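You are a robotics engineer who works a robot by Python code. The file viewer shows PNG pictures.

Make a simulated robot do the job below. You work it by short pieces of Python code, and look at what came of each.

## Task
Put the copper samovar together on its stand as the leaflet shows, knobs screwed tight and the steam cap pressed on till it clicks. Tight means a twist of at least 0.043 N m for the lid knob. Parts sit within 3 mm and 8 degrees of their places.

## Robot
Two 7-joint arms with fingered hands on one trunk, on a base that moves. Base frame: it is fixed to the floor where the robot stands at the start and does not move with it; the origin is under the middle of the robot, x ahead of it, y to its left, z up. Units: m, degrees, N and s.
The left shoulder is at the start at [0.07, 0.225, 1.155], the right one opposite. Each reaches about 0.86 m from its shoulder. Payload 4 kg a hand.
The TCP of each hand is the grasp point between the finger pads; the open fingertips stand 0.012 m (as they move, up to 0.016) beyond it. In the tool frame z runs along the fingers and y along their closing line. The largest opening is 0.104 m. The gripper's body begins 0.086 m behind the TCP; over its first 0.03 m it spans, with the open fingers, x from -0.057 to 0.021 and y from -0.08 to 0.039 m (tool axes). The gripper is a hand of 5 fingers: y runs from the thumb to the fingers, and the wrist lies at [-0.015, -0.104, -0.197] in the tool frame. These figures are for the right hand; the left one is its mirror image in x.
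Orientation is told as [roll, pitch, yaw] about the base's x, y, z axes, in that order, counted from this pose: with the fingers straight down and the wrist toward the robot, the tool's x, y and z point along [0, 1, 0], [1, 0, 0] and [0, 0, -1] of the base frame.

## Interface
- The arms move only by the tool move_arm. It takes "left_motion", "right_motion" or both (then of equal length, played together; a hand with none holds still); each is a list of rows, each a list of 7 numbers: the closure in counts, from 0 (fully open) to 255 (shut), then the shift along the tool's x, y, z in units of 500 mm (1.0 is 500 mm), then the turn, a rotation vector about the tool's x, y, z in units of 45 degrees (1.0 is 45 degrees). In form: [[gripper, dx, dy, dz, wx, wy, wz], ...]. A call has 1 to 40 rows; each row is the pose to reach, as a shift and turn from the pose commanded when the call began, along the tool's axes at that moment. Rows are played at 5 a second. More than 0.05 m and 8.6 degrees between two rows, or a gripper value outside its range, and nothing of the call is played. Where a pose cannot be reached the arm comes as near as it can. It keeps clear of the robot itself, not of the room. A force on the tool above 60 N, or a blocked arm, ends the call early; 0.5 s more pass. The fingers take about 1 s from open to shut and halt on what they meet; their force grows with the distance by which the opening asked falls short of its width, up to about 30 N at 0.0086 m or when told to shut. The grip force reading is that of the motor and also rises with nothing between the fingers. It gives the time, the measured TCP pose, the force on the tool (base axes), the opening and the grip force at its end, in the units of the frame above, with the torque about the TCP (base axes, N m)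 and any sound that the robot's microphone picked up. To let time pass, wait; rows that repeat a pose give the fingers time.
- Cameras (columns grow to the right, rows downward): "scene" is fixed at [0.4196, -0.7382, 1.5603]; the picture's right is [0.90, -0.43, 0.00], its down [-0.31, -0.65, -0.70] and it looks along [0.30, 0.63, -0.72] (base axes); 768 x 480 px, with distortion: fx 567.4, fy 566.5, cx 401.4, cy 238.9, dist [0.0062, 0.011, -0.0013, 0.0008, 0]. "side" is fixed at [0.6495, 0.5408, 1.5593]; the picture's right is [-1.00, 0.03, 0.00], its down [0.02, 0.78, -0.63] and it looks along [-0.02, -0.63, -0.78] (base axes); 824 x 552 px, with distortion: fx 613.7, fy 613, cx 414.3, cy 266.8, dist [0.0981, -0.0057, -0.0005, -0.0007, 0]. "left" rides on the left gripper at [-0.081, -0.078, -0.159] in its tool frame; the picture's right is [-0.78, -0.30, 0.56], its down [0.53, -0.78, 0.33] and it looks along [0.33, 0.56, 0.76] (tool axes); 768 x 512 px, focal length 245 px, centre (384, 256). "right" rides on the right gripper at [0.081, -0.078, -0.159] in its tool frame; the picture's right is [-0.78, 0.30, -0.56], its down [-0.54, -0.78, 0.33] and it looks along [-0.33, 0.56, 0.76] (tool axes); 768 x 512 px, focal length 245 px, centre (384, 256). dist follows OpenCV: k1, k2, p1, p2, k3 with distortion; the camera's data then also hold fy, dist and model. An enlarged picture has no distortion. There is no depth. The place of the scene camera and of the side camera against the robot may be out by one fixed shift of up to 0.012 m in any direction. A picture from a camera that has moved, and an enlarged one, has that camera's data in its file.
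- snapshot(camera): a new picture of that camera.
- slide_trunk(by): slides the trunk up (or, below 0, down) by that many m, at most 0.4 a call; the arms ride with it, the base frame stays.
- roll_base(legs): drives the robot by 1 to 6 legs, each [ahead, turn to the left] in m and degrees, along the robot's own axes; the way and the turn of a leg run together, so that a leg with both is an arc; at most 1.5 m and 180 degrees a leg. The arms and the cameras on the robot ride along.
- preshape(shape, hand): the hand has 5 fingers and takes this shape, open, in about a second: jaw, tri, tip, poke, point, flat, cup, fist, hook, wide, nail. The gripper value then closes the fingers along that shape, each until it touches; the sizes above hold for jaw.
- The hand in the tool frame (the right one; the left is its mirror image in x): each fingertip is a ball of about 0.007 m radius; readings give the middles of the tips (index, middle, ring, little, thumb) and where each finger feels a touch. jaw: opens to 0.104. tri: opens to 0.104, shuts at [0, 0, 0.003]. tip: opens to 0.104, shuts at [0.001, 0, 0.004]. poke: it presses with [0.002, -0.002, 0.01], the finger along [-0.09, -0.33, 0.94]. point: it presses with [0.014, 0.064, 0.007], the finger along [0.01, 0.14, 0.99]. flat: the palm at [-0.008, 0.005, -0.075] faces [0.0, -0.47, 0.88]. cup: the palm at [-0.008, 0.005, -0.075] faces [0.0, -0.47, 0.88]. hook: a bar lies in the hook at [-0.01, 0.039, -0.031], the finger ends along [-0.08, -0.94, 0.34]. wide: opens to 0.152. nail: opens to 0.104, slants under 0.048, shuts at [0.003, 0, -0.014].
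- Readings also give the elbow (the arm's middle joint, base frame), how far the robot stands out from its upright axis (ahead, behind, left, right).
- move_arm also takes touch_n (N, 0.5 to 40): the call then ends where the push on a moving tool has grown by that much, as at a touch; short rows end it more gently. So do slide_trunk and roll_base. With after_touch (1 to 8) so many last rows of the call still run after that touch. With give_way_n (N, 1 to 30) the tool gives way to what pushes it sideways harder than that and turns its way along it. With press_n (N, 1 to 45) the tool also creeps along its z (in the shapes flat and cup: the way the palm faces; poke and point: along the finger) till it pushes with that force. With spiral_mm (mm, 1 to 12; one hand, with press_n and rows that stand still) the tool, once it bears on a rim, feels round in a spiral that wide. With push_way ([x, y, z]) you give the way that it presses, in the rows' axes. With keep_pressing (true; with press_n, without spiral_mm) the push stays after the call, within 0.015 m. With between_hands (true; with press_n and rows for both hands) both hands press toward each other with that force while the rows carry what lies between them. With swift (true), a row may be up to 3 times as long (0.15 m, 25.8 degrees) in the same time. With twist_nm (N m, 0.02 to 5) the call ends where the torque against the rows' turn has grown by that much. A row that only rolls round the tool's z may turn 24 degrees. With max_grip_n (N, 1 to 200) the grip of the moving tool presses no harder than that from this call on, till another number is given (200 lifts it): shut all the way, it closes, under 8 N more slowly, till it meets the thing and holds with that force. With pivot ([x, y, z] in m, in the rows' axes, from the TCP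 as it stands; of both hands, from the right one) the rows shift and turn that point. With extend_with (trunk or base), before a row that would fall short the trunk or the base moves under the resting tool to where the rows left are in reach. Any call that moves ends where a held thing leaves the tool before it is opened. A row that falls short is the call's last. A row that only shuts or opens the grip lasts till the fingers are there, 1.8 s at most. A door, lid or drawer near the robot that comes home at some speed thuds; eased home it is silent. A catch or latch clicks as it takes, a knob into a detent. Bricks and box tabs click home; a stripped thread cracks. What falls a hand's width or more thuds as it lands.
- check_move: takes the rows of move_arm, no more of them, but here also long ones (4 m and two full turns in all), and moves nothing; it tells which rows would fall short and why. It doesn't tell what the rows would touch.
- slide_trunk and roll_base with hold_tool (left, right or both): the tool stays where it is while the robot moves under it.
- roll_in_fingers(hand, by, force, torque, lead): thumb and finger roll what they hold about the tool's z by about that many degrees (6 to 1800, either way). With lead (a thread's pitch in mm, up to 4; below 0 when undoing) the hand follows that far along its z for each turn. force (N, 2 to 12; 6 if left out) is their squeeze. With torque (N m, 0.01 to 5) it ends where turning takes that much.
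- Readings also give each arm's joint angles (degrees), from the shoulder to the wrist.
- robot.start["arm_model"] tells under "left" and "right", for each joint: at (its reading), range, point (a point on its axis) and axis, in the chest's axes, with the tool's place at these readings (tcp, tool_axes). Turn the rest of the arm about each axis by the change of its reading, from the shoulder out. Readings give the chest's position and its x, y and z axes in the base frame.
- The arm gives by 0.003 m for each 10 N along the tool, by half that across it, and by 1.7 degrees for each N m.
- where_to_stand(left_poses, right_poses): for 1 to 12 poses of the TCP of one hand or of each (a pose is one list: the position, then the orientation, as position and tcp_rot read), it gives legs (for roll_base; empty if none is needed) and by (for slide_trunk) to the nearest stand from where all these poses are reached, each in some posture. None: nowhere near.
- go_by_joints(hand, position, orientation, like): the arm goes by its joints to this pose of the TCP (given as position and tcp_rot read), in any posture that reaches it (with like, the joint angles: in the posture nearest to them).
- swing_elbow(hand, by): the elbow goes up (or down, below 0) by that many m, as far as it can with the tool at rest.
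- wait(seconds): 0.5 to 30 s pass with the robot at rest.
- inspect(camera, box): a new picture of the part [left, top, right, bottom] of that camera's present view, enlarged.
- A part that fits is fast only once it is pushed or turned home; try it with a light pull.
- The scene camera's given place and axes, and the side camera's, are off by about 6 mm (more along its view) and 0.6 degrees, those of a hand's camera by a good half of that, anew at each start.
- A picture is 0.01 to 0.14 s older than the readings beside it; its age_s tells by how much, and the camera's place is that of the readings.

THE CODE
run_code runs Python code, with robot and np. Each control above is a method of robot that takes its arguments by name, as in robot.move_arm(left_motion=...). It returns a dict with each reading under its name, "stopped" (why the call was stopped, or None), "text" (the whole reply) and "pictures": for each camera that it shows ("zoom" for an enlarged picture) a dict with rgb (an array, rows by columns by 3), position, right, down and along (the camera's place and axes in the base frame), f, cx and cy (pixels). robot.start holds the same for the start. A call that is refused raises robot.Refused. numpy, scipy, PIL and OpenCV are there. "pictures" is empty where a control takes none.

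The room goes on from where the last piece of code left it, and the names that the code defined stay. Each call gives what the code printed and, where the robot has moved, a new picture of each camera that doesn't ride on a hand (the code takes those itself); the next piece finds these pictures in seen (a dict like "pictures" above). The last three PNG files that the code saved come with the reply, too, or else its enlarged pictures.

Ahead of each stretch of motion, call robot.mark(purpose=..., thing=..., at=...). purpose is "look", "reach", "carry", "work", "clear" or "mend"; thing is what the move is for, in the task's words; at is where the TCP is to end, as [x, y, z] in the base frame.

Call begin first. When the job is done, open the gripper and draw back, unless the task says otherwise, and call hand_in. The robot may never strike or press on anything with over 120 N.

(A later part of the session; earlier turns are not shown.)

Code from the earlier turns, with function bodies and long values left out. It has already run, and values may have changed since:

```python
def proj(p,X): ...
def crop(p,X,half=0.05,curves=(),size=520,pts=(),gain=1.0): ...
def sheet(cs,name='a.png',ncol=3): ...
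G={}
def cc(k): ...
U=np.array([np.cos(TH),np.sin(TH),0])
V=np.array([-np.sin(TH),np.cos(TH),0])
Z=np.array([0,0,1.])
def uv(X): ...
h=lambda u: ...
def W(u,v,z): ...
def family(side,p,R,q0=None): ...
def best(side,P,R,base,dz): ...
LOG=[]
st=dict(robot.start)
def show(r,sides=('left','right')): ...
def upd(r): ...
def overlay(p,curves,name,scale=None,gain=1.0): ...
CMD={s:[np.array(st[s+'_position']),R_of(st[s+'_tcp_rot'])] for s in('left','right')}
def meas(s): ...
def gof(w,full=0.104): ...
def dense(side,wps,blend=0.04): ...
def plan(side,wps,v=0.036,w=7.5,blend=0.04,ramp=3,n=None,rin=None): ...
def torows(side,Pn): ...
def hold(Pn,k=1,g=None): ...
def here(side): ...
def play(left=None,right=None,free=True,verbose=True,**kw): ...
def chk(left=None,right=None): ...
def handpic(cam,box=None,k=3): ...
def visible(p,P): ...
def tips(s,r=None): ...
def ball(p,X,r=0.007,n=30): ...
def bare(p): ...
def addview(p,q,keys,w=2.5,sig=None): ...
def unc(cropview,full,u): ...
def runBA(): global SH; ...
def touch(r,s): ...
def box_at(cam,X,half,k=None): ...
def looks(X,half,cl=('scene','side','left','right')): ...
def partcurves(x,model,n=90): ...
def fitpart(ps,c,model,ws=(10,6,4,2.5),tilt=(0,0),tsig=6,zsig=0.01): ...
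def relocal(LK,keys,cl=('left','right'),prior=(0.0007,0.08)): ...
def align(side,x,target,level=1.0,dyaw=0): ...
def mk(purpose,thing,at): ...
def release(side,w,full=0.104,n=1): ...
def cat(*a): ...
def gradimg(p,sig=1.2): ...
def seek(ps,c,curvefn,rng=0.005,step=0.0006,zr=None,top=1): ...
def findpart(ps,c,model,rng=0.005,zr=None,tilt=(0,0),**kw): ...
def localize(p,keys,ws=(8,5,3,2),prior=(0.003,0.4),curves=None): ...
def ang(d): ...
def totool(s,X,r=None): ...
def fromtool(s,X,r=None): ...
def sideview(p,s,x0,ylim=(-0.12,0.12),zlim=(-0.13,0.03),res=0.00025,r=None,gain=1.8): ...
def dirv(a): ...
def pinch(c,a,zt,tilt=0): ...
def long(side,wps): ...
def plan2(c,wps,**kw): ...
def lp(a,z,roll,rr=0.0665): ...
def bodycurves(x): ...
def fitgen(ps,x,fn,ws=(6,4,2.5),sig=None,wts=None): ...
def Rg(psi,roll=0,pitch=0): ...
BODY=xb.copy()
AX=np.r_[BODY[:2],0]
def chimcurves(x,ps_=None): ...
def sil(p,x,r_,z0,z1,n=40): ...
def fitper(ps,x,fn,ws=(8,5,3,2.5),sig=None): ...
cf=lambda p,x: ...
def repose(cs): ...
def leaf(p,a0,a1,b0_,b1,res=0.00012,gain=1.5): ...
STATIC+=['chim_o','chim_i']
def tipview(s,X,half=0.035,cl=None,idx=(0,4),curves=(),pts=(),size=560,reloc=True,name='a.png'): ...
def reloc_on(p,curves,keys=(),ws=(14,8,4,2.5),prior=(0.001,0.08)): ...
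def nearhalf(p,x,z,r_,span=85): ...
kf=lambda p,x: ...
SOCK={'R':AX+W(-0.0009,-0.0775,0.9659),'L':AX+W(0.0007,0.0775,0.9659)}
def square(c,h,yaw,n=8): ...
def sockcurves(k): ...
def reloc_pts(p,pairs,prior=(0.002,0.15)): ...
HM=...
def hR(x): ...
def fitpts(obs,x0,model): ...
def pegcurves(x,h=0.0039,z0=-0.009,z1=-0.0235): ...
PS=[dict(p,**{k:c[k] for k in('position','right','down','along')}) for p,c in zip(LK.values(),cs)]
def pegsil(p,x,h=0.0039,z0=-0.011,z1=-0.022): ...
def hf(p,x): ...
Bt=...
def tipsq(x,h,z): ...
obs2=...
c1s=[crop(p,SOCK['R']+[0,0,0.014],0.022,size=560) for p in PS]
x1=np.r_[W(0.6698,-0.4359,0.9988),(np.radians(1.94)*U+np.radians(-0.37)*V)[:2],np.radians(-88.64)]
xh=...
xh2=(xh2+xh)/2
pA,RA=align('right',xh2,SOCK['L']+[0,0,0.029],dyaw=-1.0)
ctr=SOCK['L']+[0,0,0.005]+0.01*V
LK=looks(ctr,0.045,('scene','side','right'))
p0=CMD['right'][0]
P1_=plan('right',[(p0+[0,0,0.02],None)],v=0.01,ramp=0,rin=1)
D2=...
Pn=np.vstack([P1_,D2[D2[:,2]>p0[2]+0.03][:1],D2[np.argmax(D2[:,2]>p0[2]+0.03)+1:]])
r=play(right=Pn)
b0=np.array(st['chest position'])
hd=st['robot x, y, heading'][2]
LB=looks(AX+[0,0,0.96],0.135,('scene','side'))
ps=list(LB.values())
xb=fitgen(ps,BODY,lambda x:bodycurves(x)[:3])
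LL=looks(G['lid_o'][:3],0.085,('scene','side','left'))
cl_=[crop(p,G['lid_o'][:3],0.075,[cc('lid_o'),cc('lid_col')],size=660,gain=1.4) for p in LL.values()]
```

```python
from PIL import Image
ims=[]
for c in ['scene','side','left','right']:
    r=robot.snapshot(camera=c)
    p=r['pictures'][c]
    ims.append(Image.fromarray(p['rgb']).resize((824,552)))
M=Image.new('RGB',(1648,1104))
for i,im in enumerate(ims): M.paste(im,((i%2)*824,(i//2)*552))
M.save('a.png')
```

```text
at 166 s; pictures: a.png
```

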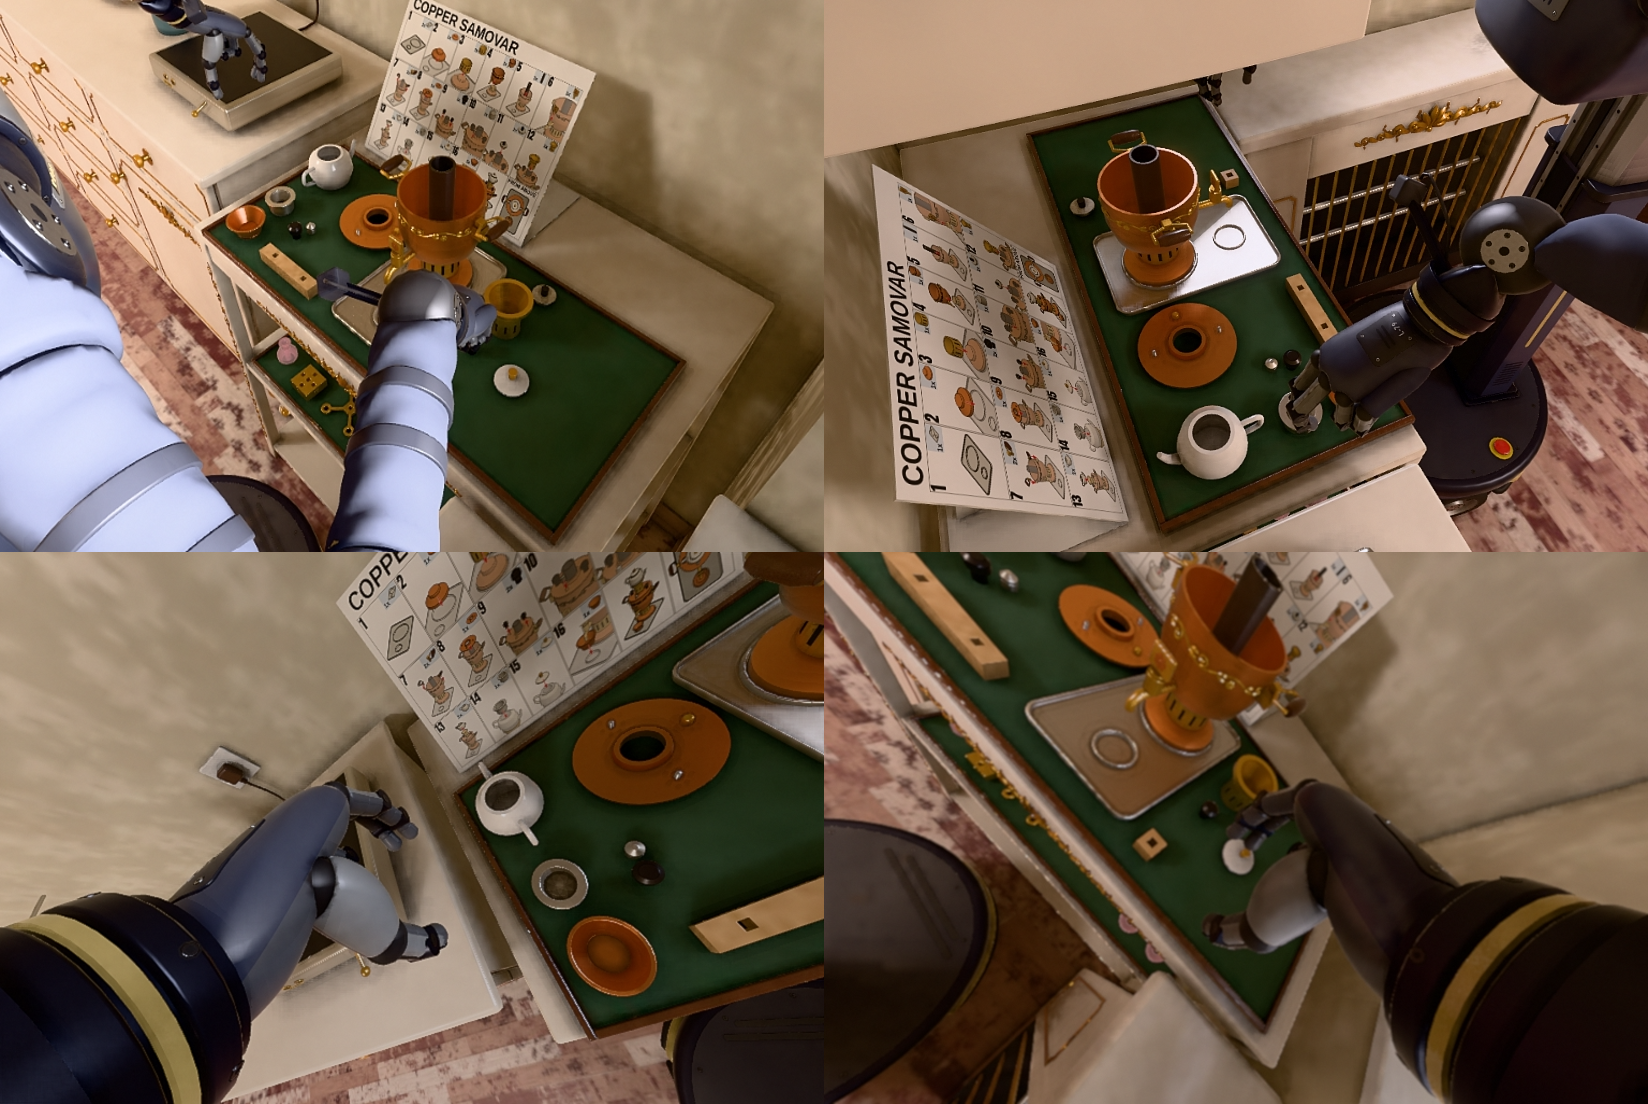

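```python
ims=[]
for cam,box in [('left',[430,20,560,107]),('left',[520,0,660,93]),('left',[620,0,750,87]),('scene',[420,130,548,210])]:
    z=robot.inspect(camera=cam,box=box)['pictures']['zoom']
    ims.append(Image.fromarray(z['rgb']).resize((824,552)))
M=Image.new('RGB',(1648,1104))
for i,im in enumerate(ims): M.paste(im,((i%2)*824,(i//2)*552))
M.save('a.png')
```

```text
at 166 s; pictures: a.png
```

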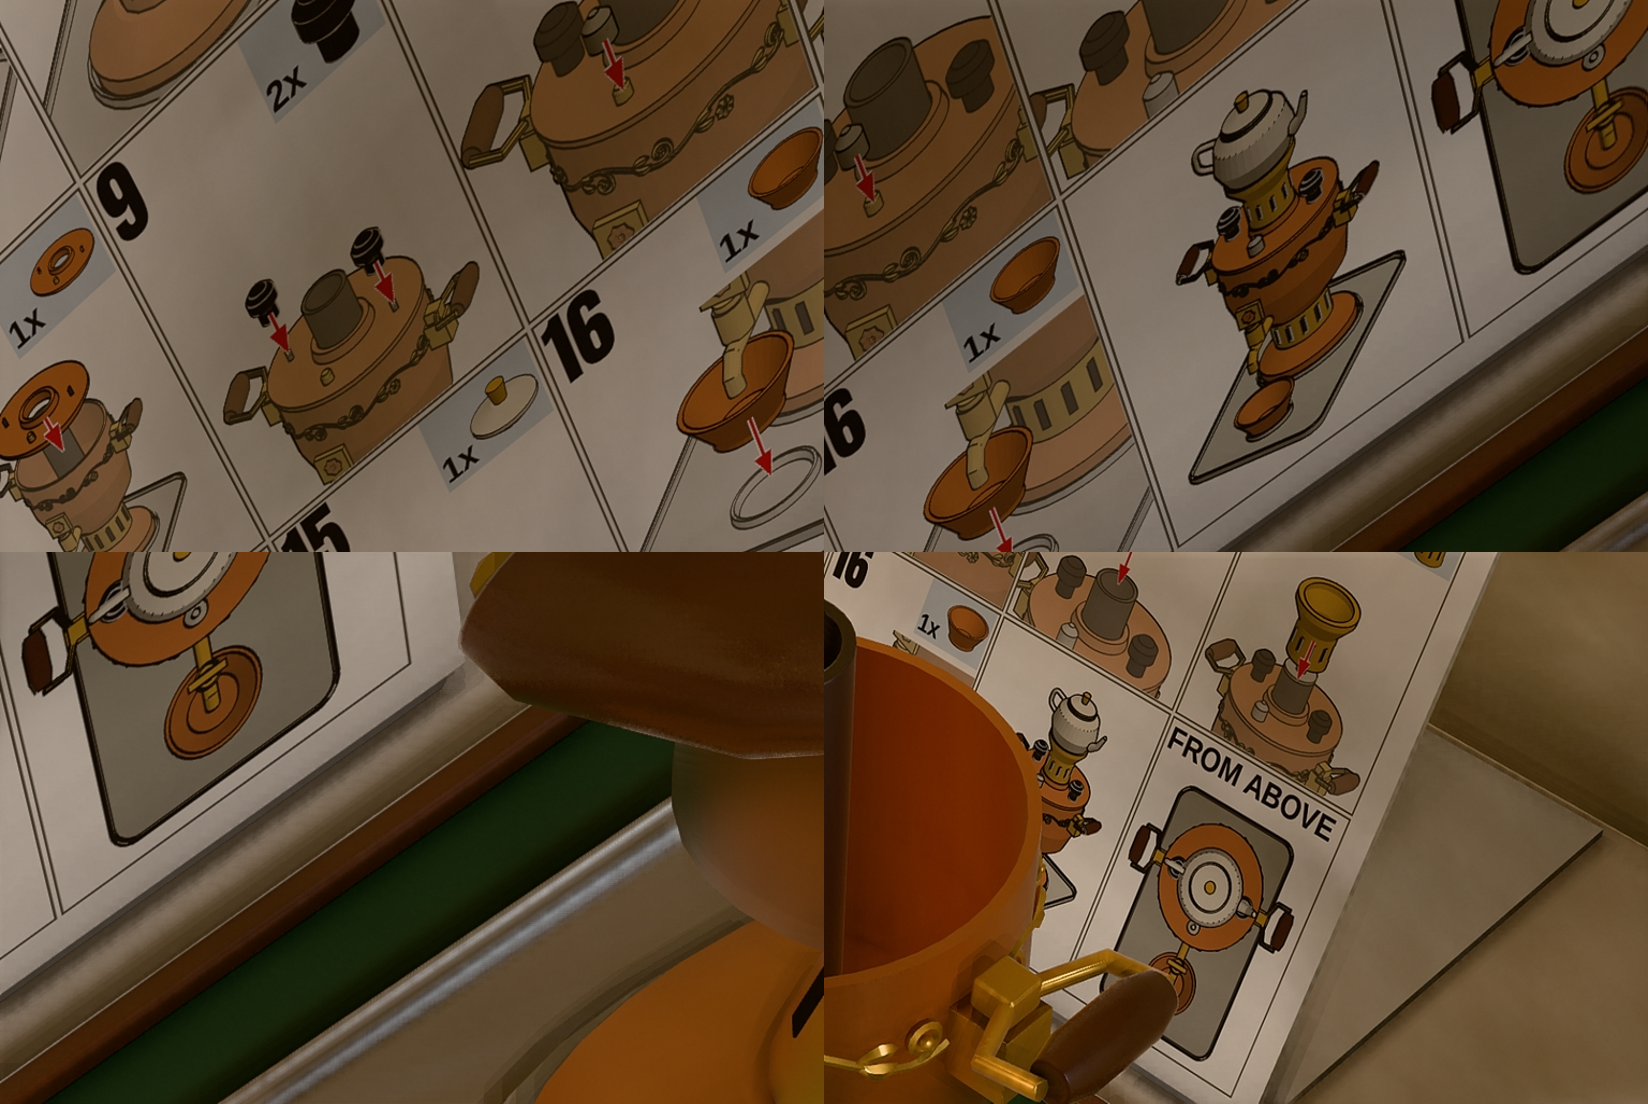

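```python
for s in ['left','right']:
    rows=[(r[s+'_opening'],np.array(r[s+'_fingertips'])) for r in LOG if r.get(s+'_shape')=='tri' and s+'_fingertips' in r]
    print(s,len(rows))
    for lo,hi in[(0,0.012),(0.012,0.03),(0.03,0.045),(0.045,0.056),(0.056,0.07),(0.07,0.11)]:
        a=[t for o,t in rows if lo<=o<hi]
        if a: print(lo,hi,len(a),(np.mean(a,0)[[0,1,4]]*1000).round(1).tolist())
lc=W(0.6852,-0.1907,0.8185)
print(uv(G['lid_o'][:3]))
Rl=Rg(-30,0,-1.0)
P1=W(0.6852,-0.1907,0.838)
Pn=plan('left',[(W(0.668,-0.150,0.925),Rl,None),(P1+Z*0.025+V*0.004,Rl,None),(P1,Rl,None)],blend=0.03)
print(len(Pn)); chk(left=Pn)
for q in Pn: print(uv(q[:3]).round(3),np.degrees(q[3:6]).round(1))
```

```text
left 44
0 0.012 10 [[-8.3, 7.3, 4.0], [9.0, 8.2, 3.5], [-0.2, -8.1, 2.5]]
0.012 0.03 10 [[-8.6, 19.2, 3.8], [9.1, 19.2, 3.8], [0.1, -19.7, 2.9]]
0.03 0.045 11 [[-9.6, 21.5, 3.8], [8.6, 22.7, 4.4], [-0.5, -23.3, 3.1]]
0.045 0.056 1 [[-7.1, 35.5, 4.8], [8.8, 34.9, 4.2], [0.2, -36.5, 3.8]]
0.056 0.07 10 [[-8.9, 39.1, 4.4], [9.2, 39.3, 3.6], [0.3, -40.4, 3.0]]
0.07 0.11 2 [[-8.3, 58.0, 2.5], [9.2, 58.6, 5.0], [0.3, -59.6, 2.3]]
right 52
0 0.012 12 [[9.2, 7.4, 4.0], [-8.0, 8.0, 3.3], [-0.0, -7.3, 2.1]]
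0.012 0.03 5 [[8.7, 17.9, 3.8], [-9.1, 17.5, 3.8], [-0.2, -18.8, 3.2]]
0.03 0.045 12 [[9.2, 28.0, 4.5], [-8.9, 28.5, 4.2], [-0.3, -28.1, 2.9]]
0.045 0.056 6 [[9.1, 33.6, 4.2], [-9.0, 35.2, 3.9], [0.9, -35.2, 2.8]]
0.056 0.07 2 [[8.6, 38.8, 4.0], [-8.5, 39.3, 4.0], [-0.1, -39.9, 3.0]]
0.07 0.11 15 [[8.1, 55.3, 3.6], [-9.0, 57.4, 4.1], [0.1, -57.8, 1.6]]
[ 0.6852 -0.1908  0.8185]
13
check 13 rows: every row is in reach
left fingertips at the last pose, as now bent (base frame): [[0.745, 0.062, 0.834], [0.748, 0.08, 0.834], [0.702, 0.102, 0.893], [0.703, 0.113, 0.899], [0.666, 0.082, 0.834]]
[0.602 0.043 1.017] [-0.  -0.   1.1]
[0.607 0.029 1.01 ] [-0.1 -0.   3.2]
[0.614 0.008 1.   ] [-0.2 -0.   6.4]
[ 0.624 -0.021  0.986] [-0.4 -0.1 10.6]
[ 0.634 -0.049  0.973] [-0.5 -0.1 14.9]
[ 0.643 -0.078  0.959] [-0.7 -0.1 19.1]
[ 0.653 -0.106  0.946] [-0.8 -0.1 23.4]
[ 0.663 -0.134  0.932] [-1.  -0.2 27.5]
[ 0.672 -0.157  0.911] [-1.1 -0.2 29.8]
[ 0.679 -0.174  0.884] [-1.1 -0.2 30. ]
[ 0.684 -0.185  0.862] [-1.1 -0.2 30. ]
[ 0.685 -0.189  0.846] [-1.1 -0.2 30. ]
[ 0.685 -0.191  0.838] [-1.1 -0.2 30. ]
at 166 s; pictures: scene, side
```

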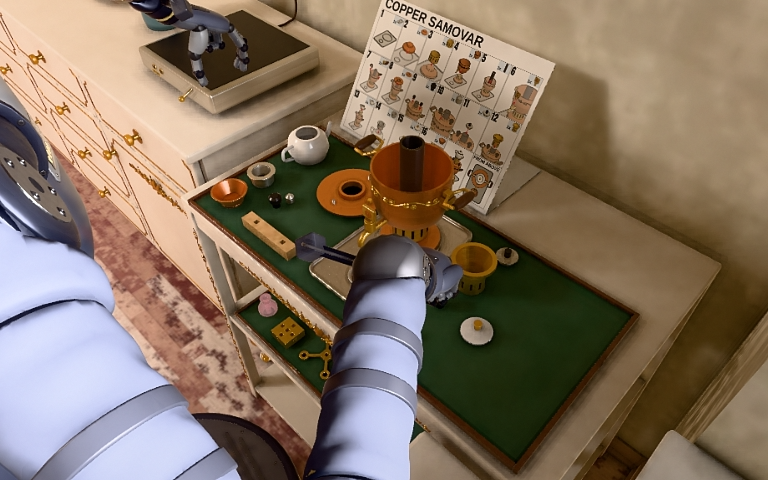

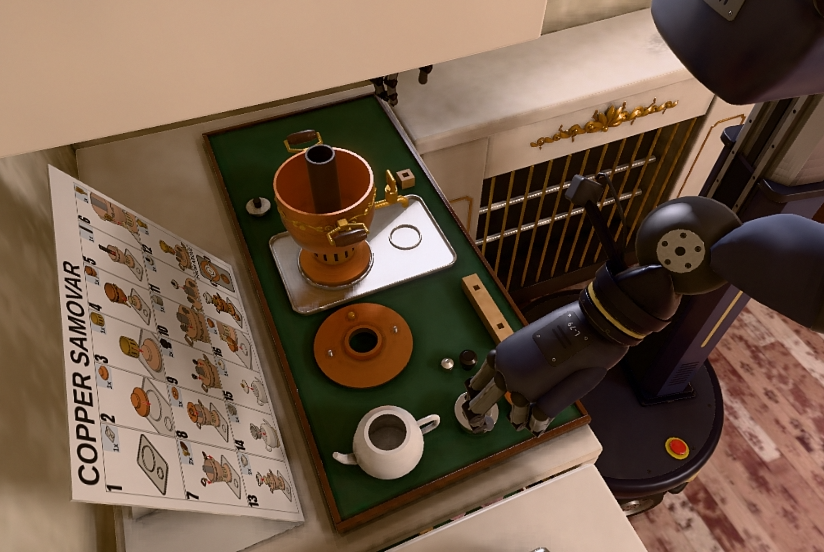

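```python
mk('reach','lid',W(0.6852,-0.1907,0.831))
r=play(left=Pn)
LK,cs=tipview('left',W(0.6852,-0.1907,0.825),half=0.05,cl=('scene','side','left','right'),idx=(0,1,4),curves=[cc('lid_col'),cc('lid_o')],size=700)
print((uv_:=np.array([uv(t) for t in tips('left')])).round(4))
```

```text
left meas-target mm(uvz) [-0.5 -0.4 -1.2] deg [ 0.09 -0.05  0.3 ]
t 169.3 stopped: None
  left uv [ 0.6847 -0.1911  0.8368] rot [0.1, -1.0, -8.0] F [-0.2, -0.1, 0.2] T [-0.01, 0.0, -0.04] open 0.0642 gf 0.1 q [53.2, 39.2, -86.0, 89.4, 29.1, -43.3, 54.1] elb [0.46 0.13 1.14]
  >> ["left joints allow a turn about the tool's z of: [20.0, -150.0]"]
[[ 0.7147 -0.2185  0.8329]
 [ 0.7239 -0.2029  0.8339]
 [ 0.6888 -0.1651  0.8933]
 [ 0.6946 -0.1562  0.899 ]
 [ 0.6493 -0.1707  0.8332]]
at 169 s; pictures: scene, side, a.png
```

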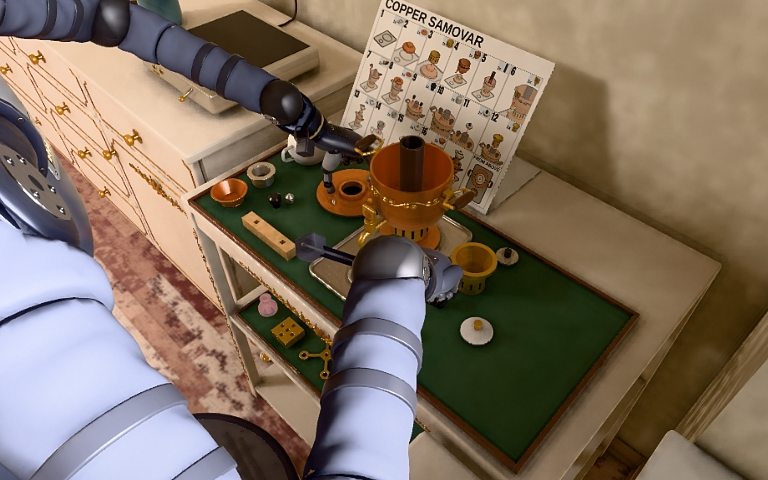

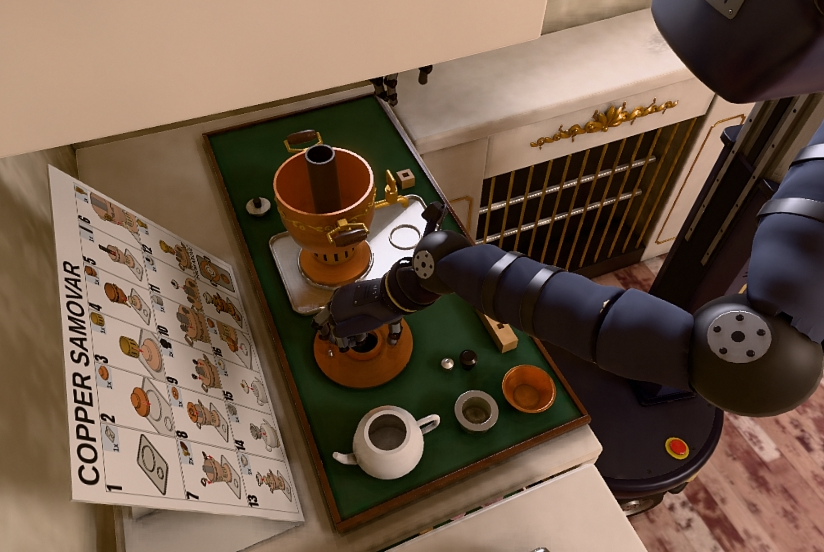

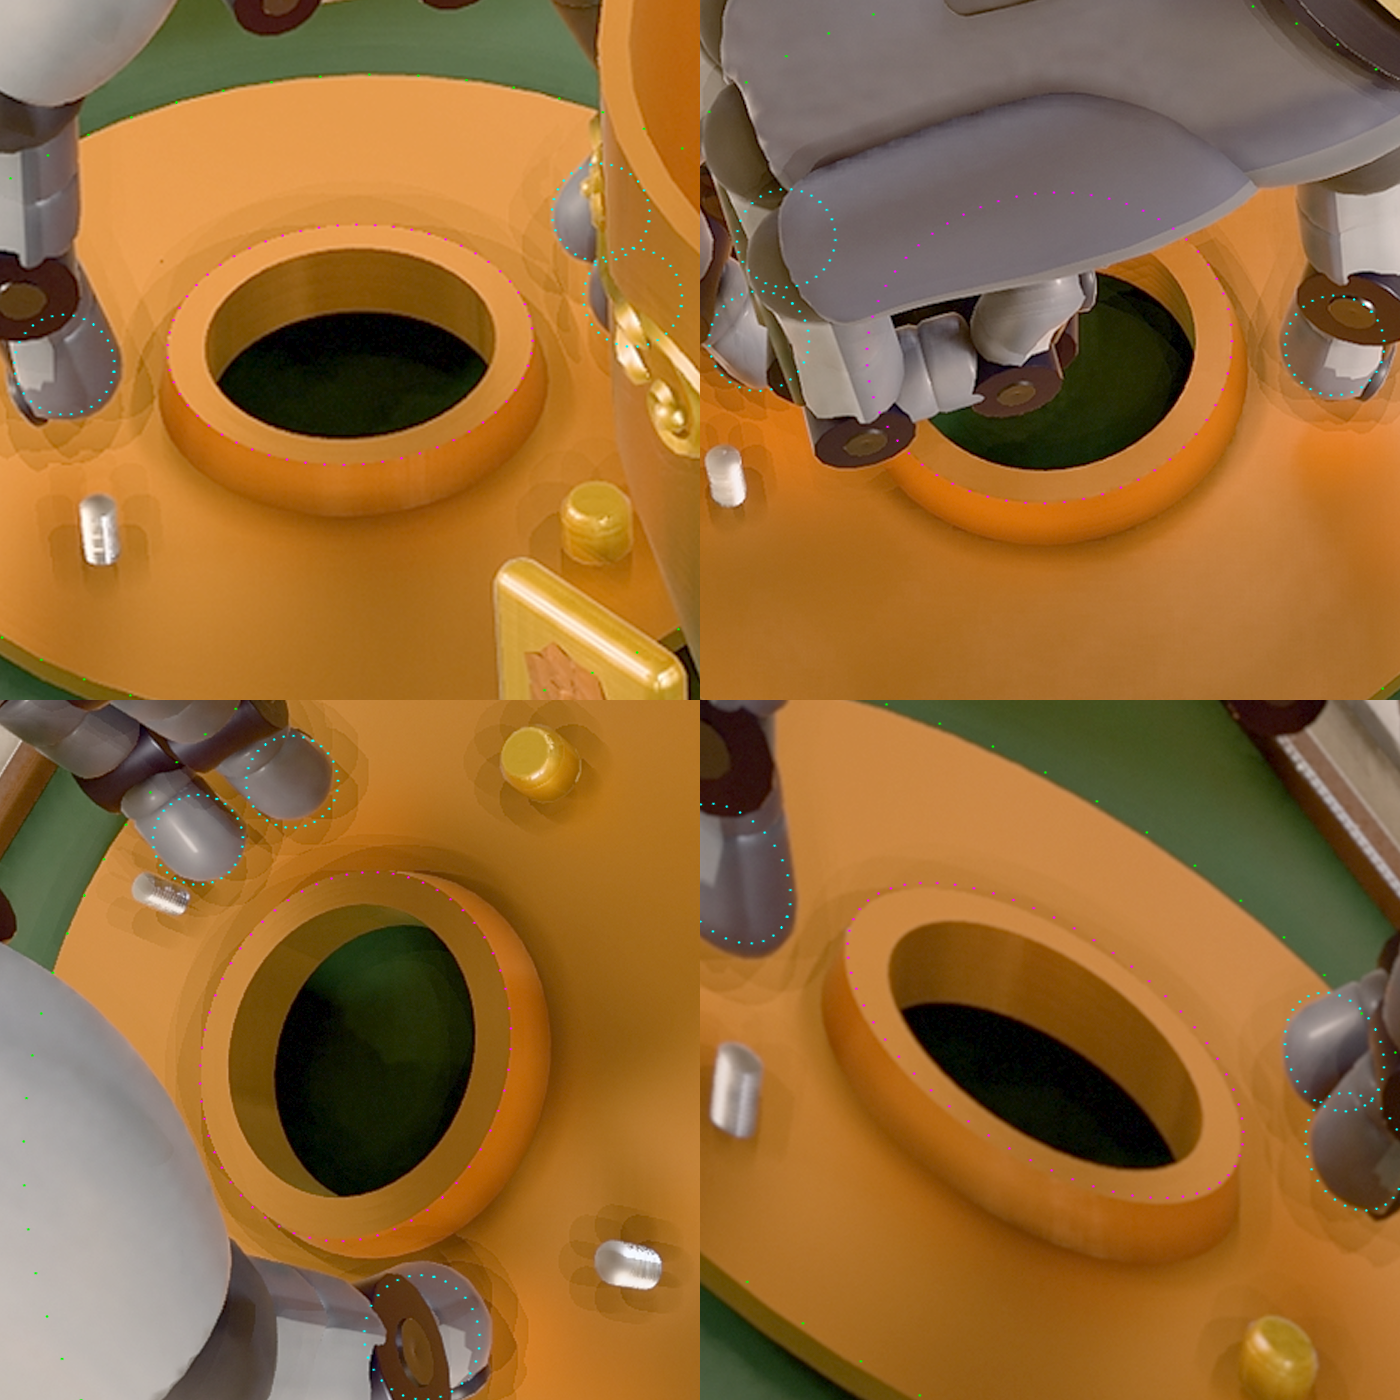

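```python
p,R=CMD['left']
Pg=W(0.6854,-0.1906,CMD['left'][0][2]-0.0066)
print(uv(p),uv(Pg))
Pn=plan('left',[(Pg,None,None)],n=2,ramp=0)
Pn=hold(Pn,1,255)
Pn=hold(Pn,1)
r=play(left=Pn,max_grip_n=20);touch(r,'left')
LK,cs=tipview('left',W(0.6852,-0.1907,0.825),half=0.05,cl=('scene','side','left','right'),idx=(0,1,4),curves=[cc('lid_col'),cc('lid_o')],size=700)
print(np.array([uv(t) for t in tips('left')]).round(4))
```

```text
[ 0.685  -0.1908  0.8376] [ 0.6854 -0.1906  0.831 ]
left meas-target mm(uvz) [1.  0.3 0.9] deg [ 0.06 -0.03  0.3 ]
t 171.5 stopped: None
  left uv [ 0.6864 -0.1903  0.8319] rot [0.1, -1.0, -7.9] F [1.1, 1.5, 3.2] T [0.03, 0.05, 0.02] open 0.0428 gf 20.0 q [52.7, 38.9, -85.9, 88.5, 28.5, -42.7, 54.2] elb [0.46 0.13 1.14]
  >> ["left joints allow a turn about the tool's z of: [20.0, -150.0]"]
   left_mean force: [-0.01, 0.13, 1.67]
   left_fingertips: [[-0.0087, 0.0284, 0.0039], [0.0089, 0.0285, 0.0042], [0.0248, -0.0069, -0.0596], [0.036, -0.008, -0.0651], [0.0003, -0.0306, 0.0037]]
   left_touch: [[-0.0095, 0.0237, 0.0043], [0.0074, 0.025, 0.0058], -, -, [-0.0012, -0.0261, 0.0049]]
[[ 0.7068 -0.2119  0.8285]
 [ 0.7156 -0.1966  0.8282]
 [ 0.6917 -0.1649  0.8914]
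 [ 0.6962 -0.1546  0.8969]
 [ 0.66   -0.1749  0.8277]]
at 171 s; pictures: scene, side, a.png
```

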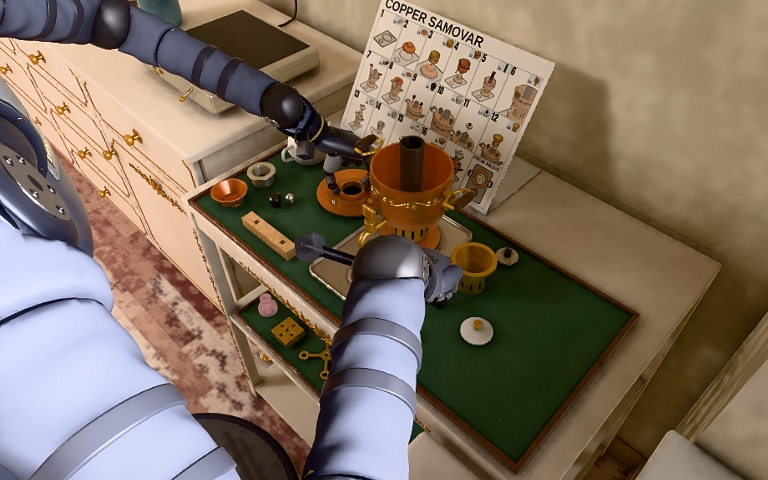

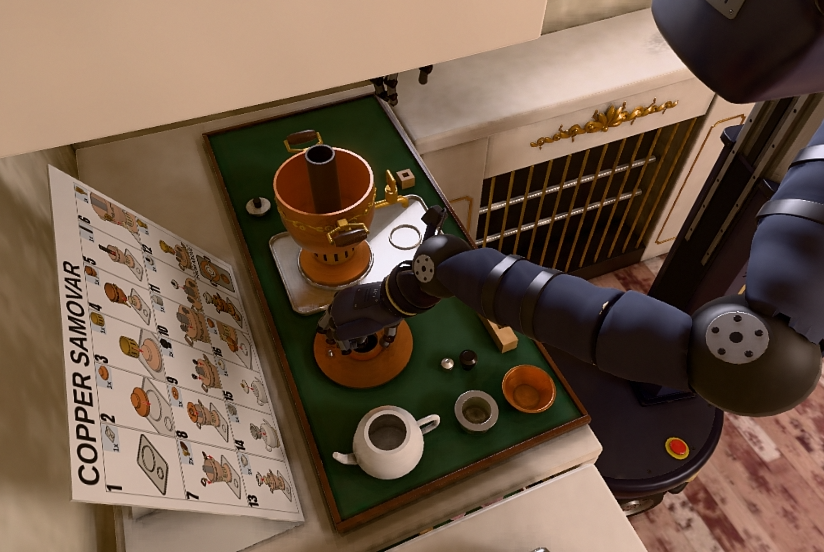

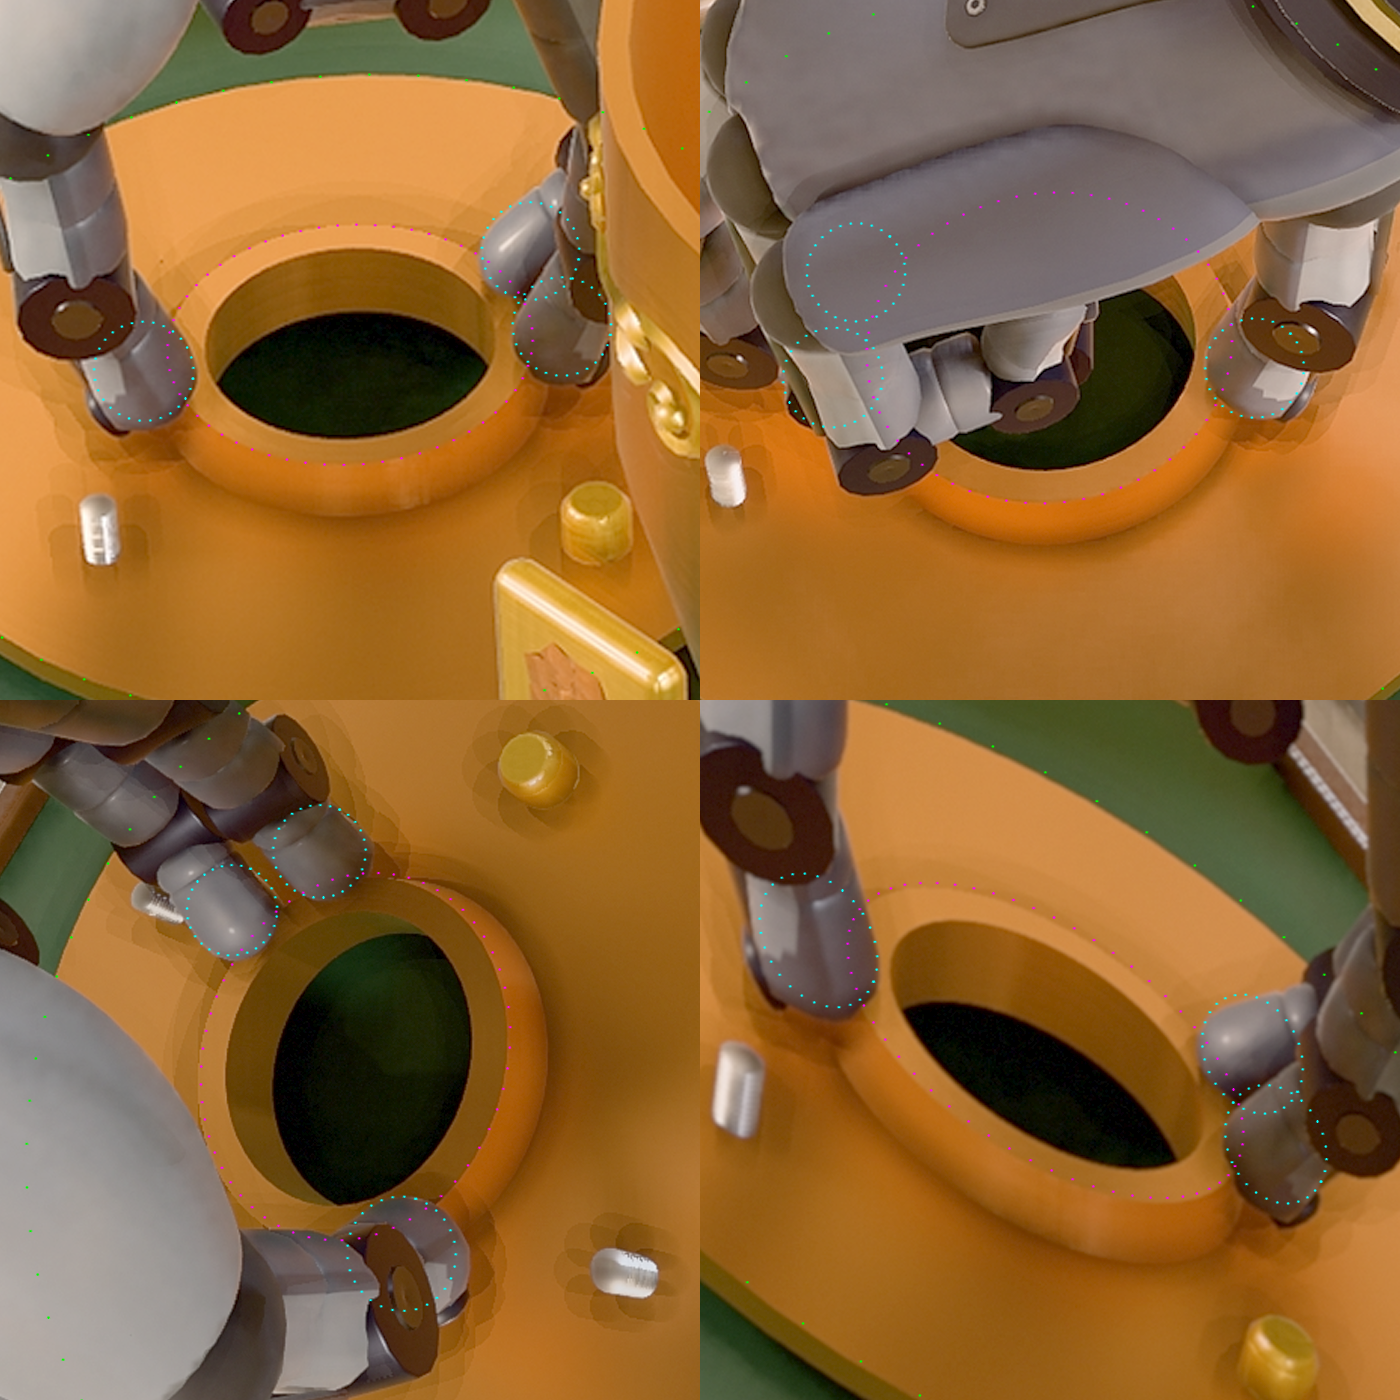

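```python
for k in ['lid_o','lid_hole','lid_col']:
    if k in STATIC: STATIC.remove(k)
mk('carry','lid',W(0.6706,-0.3584,1.001))
p,R=CMD['left']
Pn=plan('left',[(p+Z*0.014+V*0.003,None,None)],n=4,ramp=1)
Pn=hold(Pn,2)
r=play(left=Pn);touch(r,'left')
LIDM=[(0,0.026),(0,0.0207),(-0.0079,0.0701)]
c0=W(0.6852,-0.1877,0.8264+0.0125)
LK=looks(c0,0.085,('scene','side','left','right'))
xl=findpart([LK['scene'],LK['side']],c0,LIDM,rng=0.003,zr=0.003)
print('lid in tool',(totool('left',xl[:3])*1000).round(1))
sheet([crop(p,c0,0.08,partcurves(xl,LIDM),size=700,gain=1.6) for p in LK.values()],'a.png',2)
```

```text
left meas-target mm(uvz) [-0.8 -0.8 -2.9] deg [ 0.04 -0.02  0.09]
t 172.9 stopped: stopped in row 5 (left hand): the held thing left the tool; the commanded pose is now the measured one
  left uv [ 0.6849 -0.1883  0.8424] rot [0.1, -1.0, -8.0] F [-0.4, 0.1, 0.7] T [0.01, 0.04, 0.02] open 0.0112 gf 0.0 q [53.4, 40.1, -85.5, 90.6, 29.6, -43.8, 53.6] elb [0.46 0.14 1.15]
  >> ["left joints allow a turn about the tool's z of: [20.0, -160.0]", 'stopped in row 5 (left hand): the held thing left the tool; the commanded pose is now the measured one']
   left_fingertips: [[-0.0092, 0.0158, 0.0041], [0.0082, 0.0129, 0.0044], [0.0253, -0.0071, -0.0545], [0.0357, -0.0091, -0.0619], [0.0005, -0.0131, 0.003]]
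fit uvz [ 0.6863 -0.1853  0.8354] tilt about u,v deg [-1.4  -1.93] inl 0.49 370
lid in tool [ 3.3 -0.4  7. ]
at 173 s; pictures: scene, side, a.png
```

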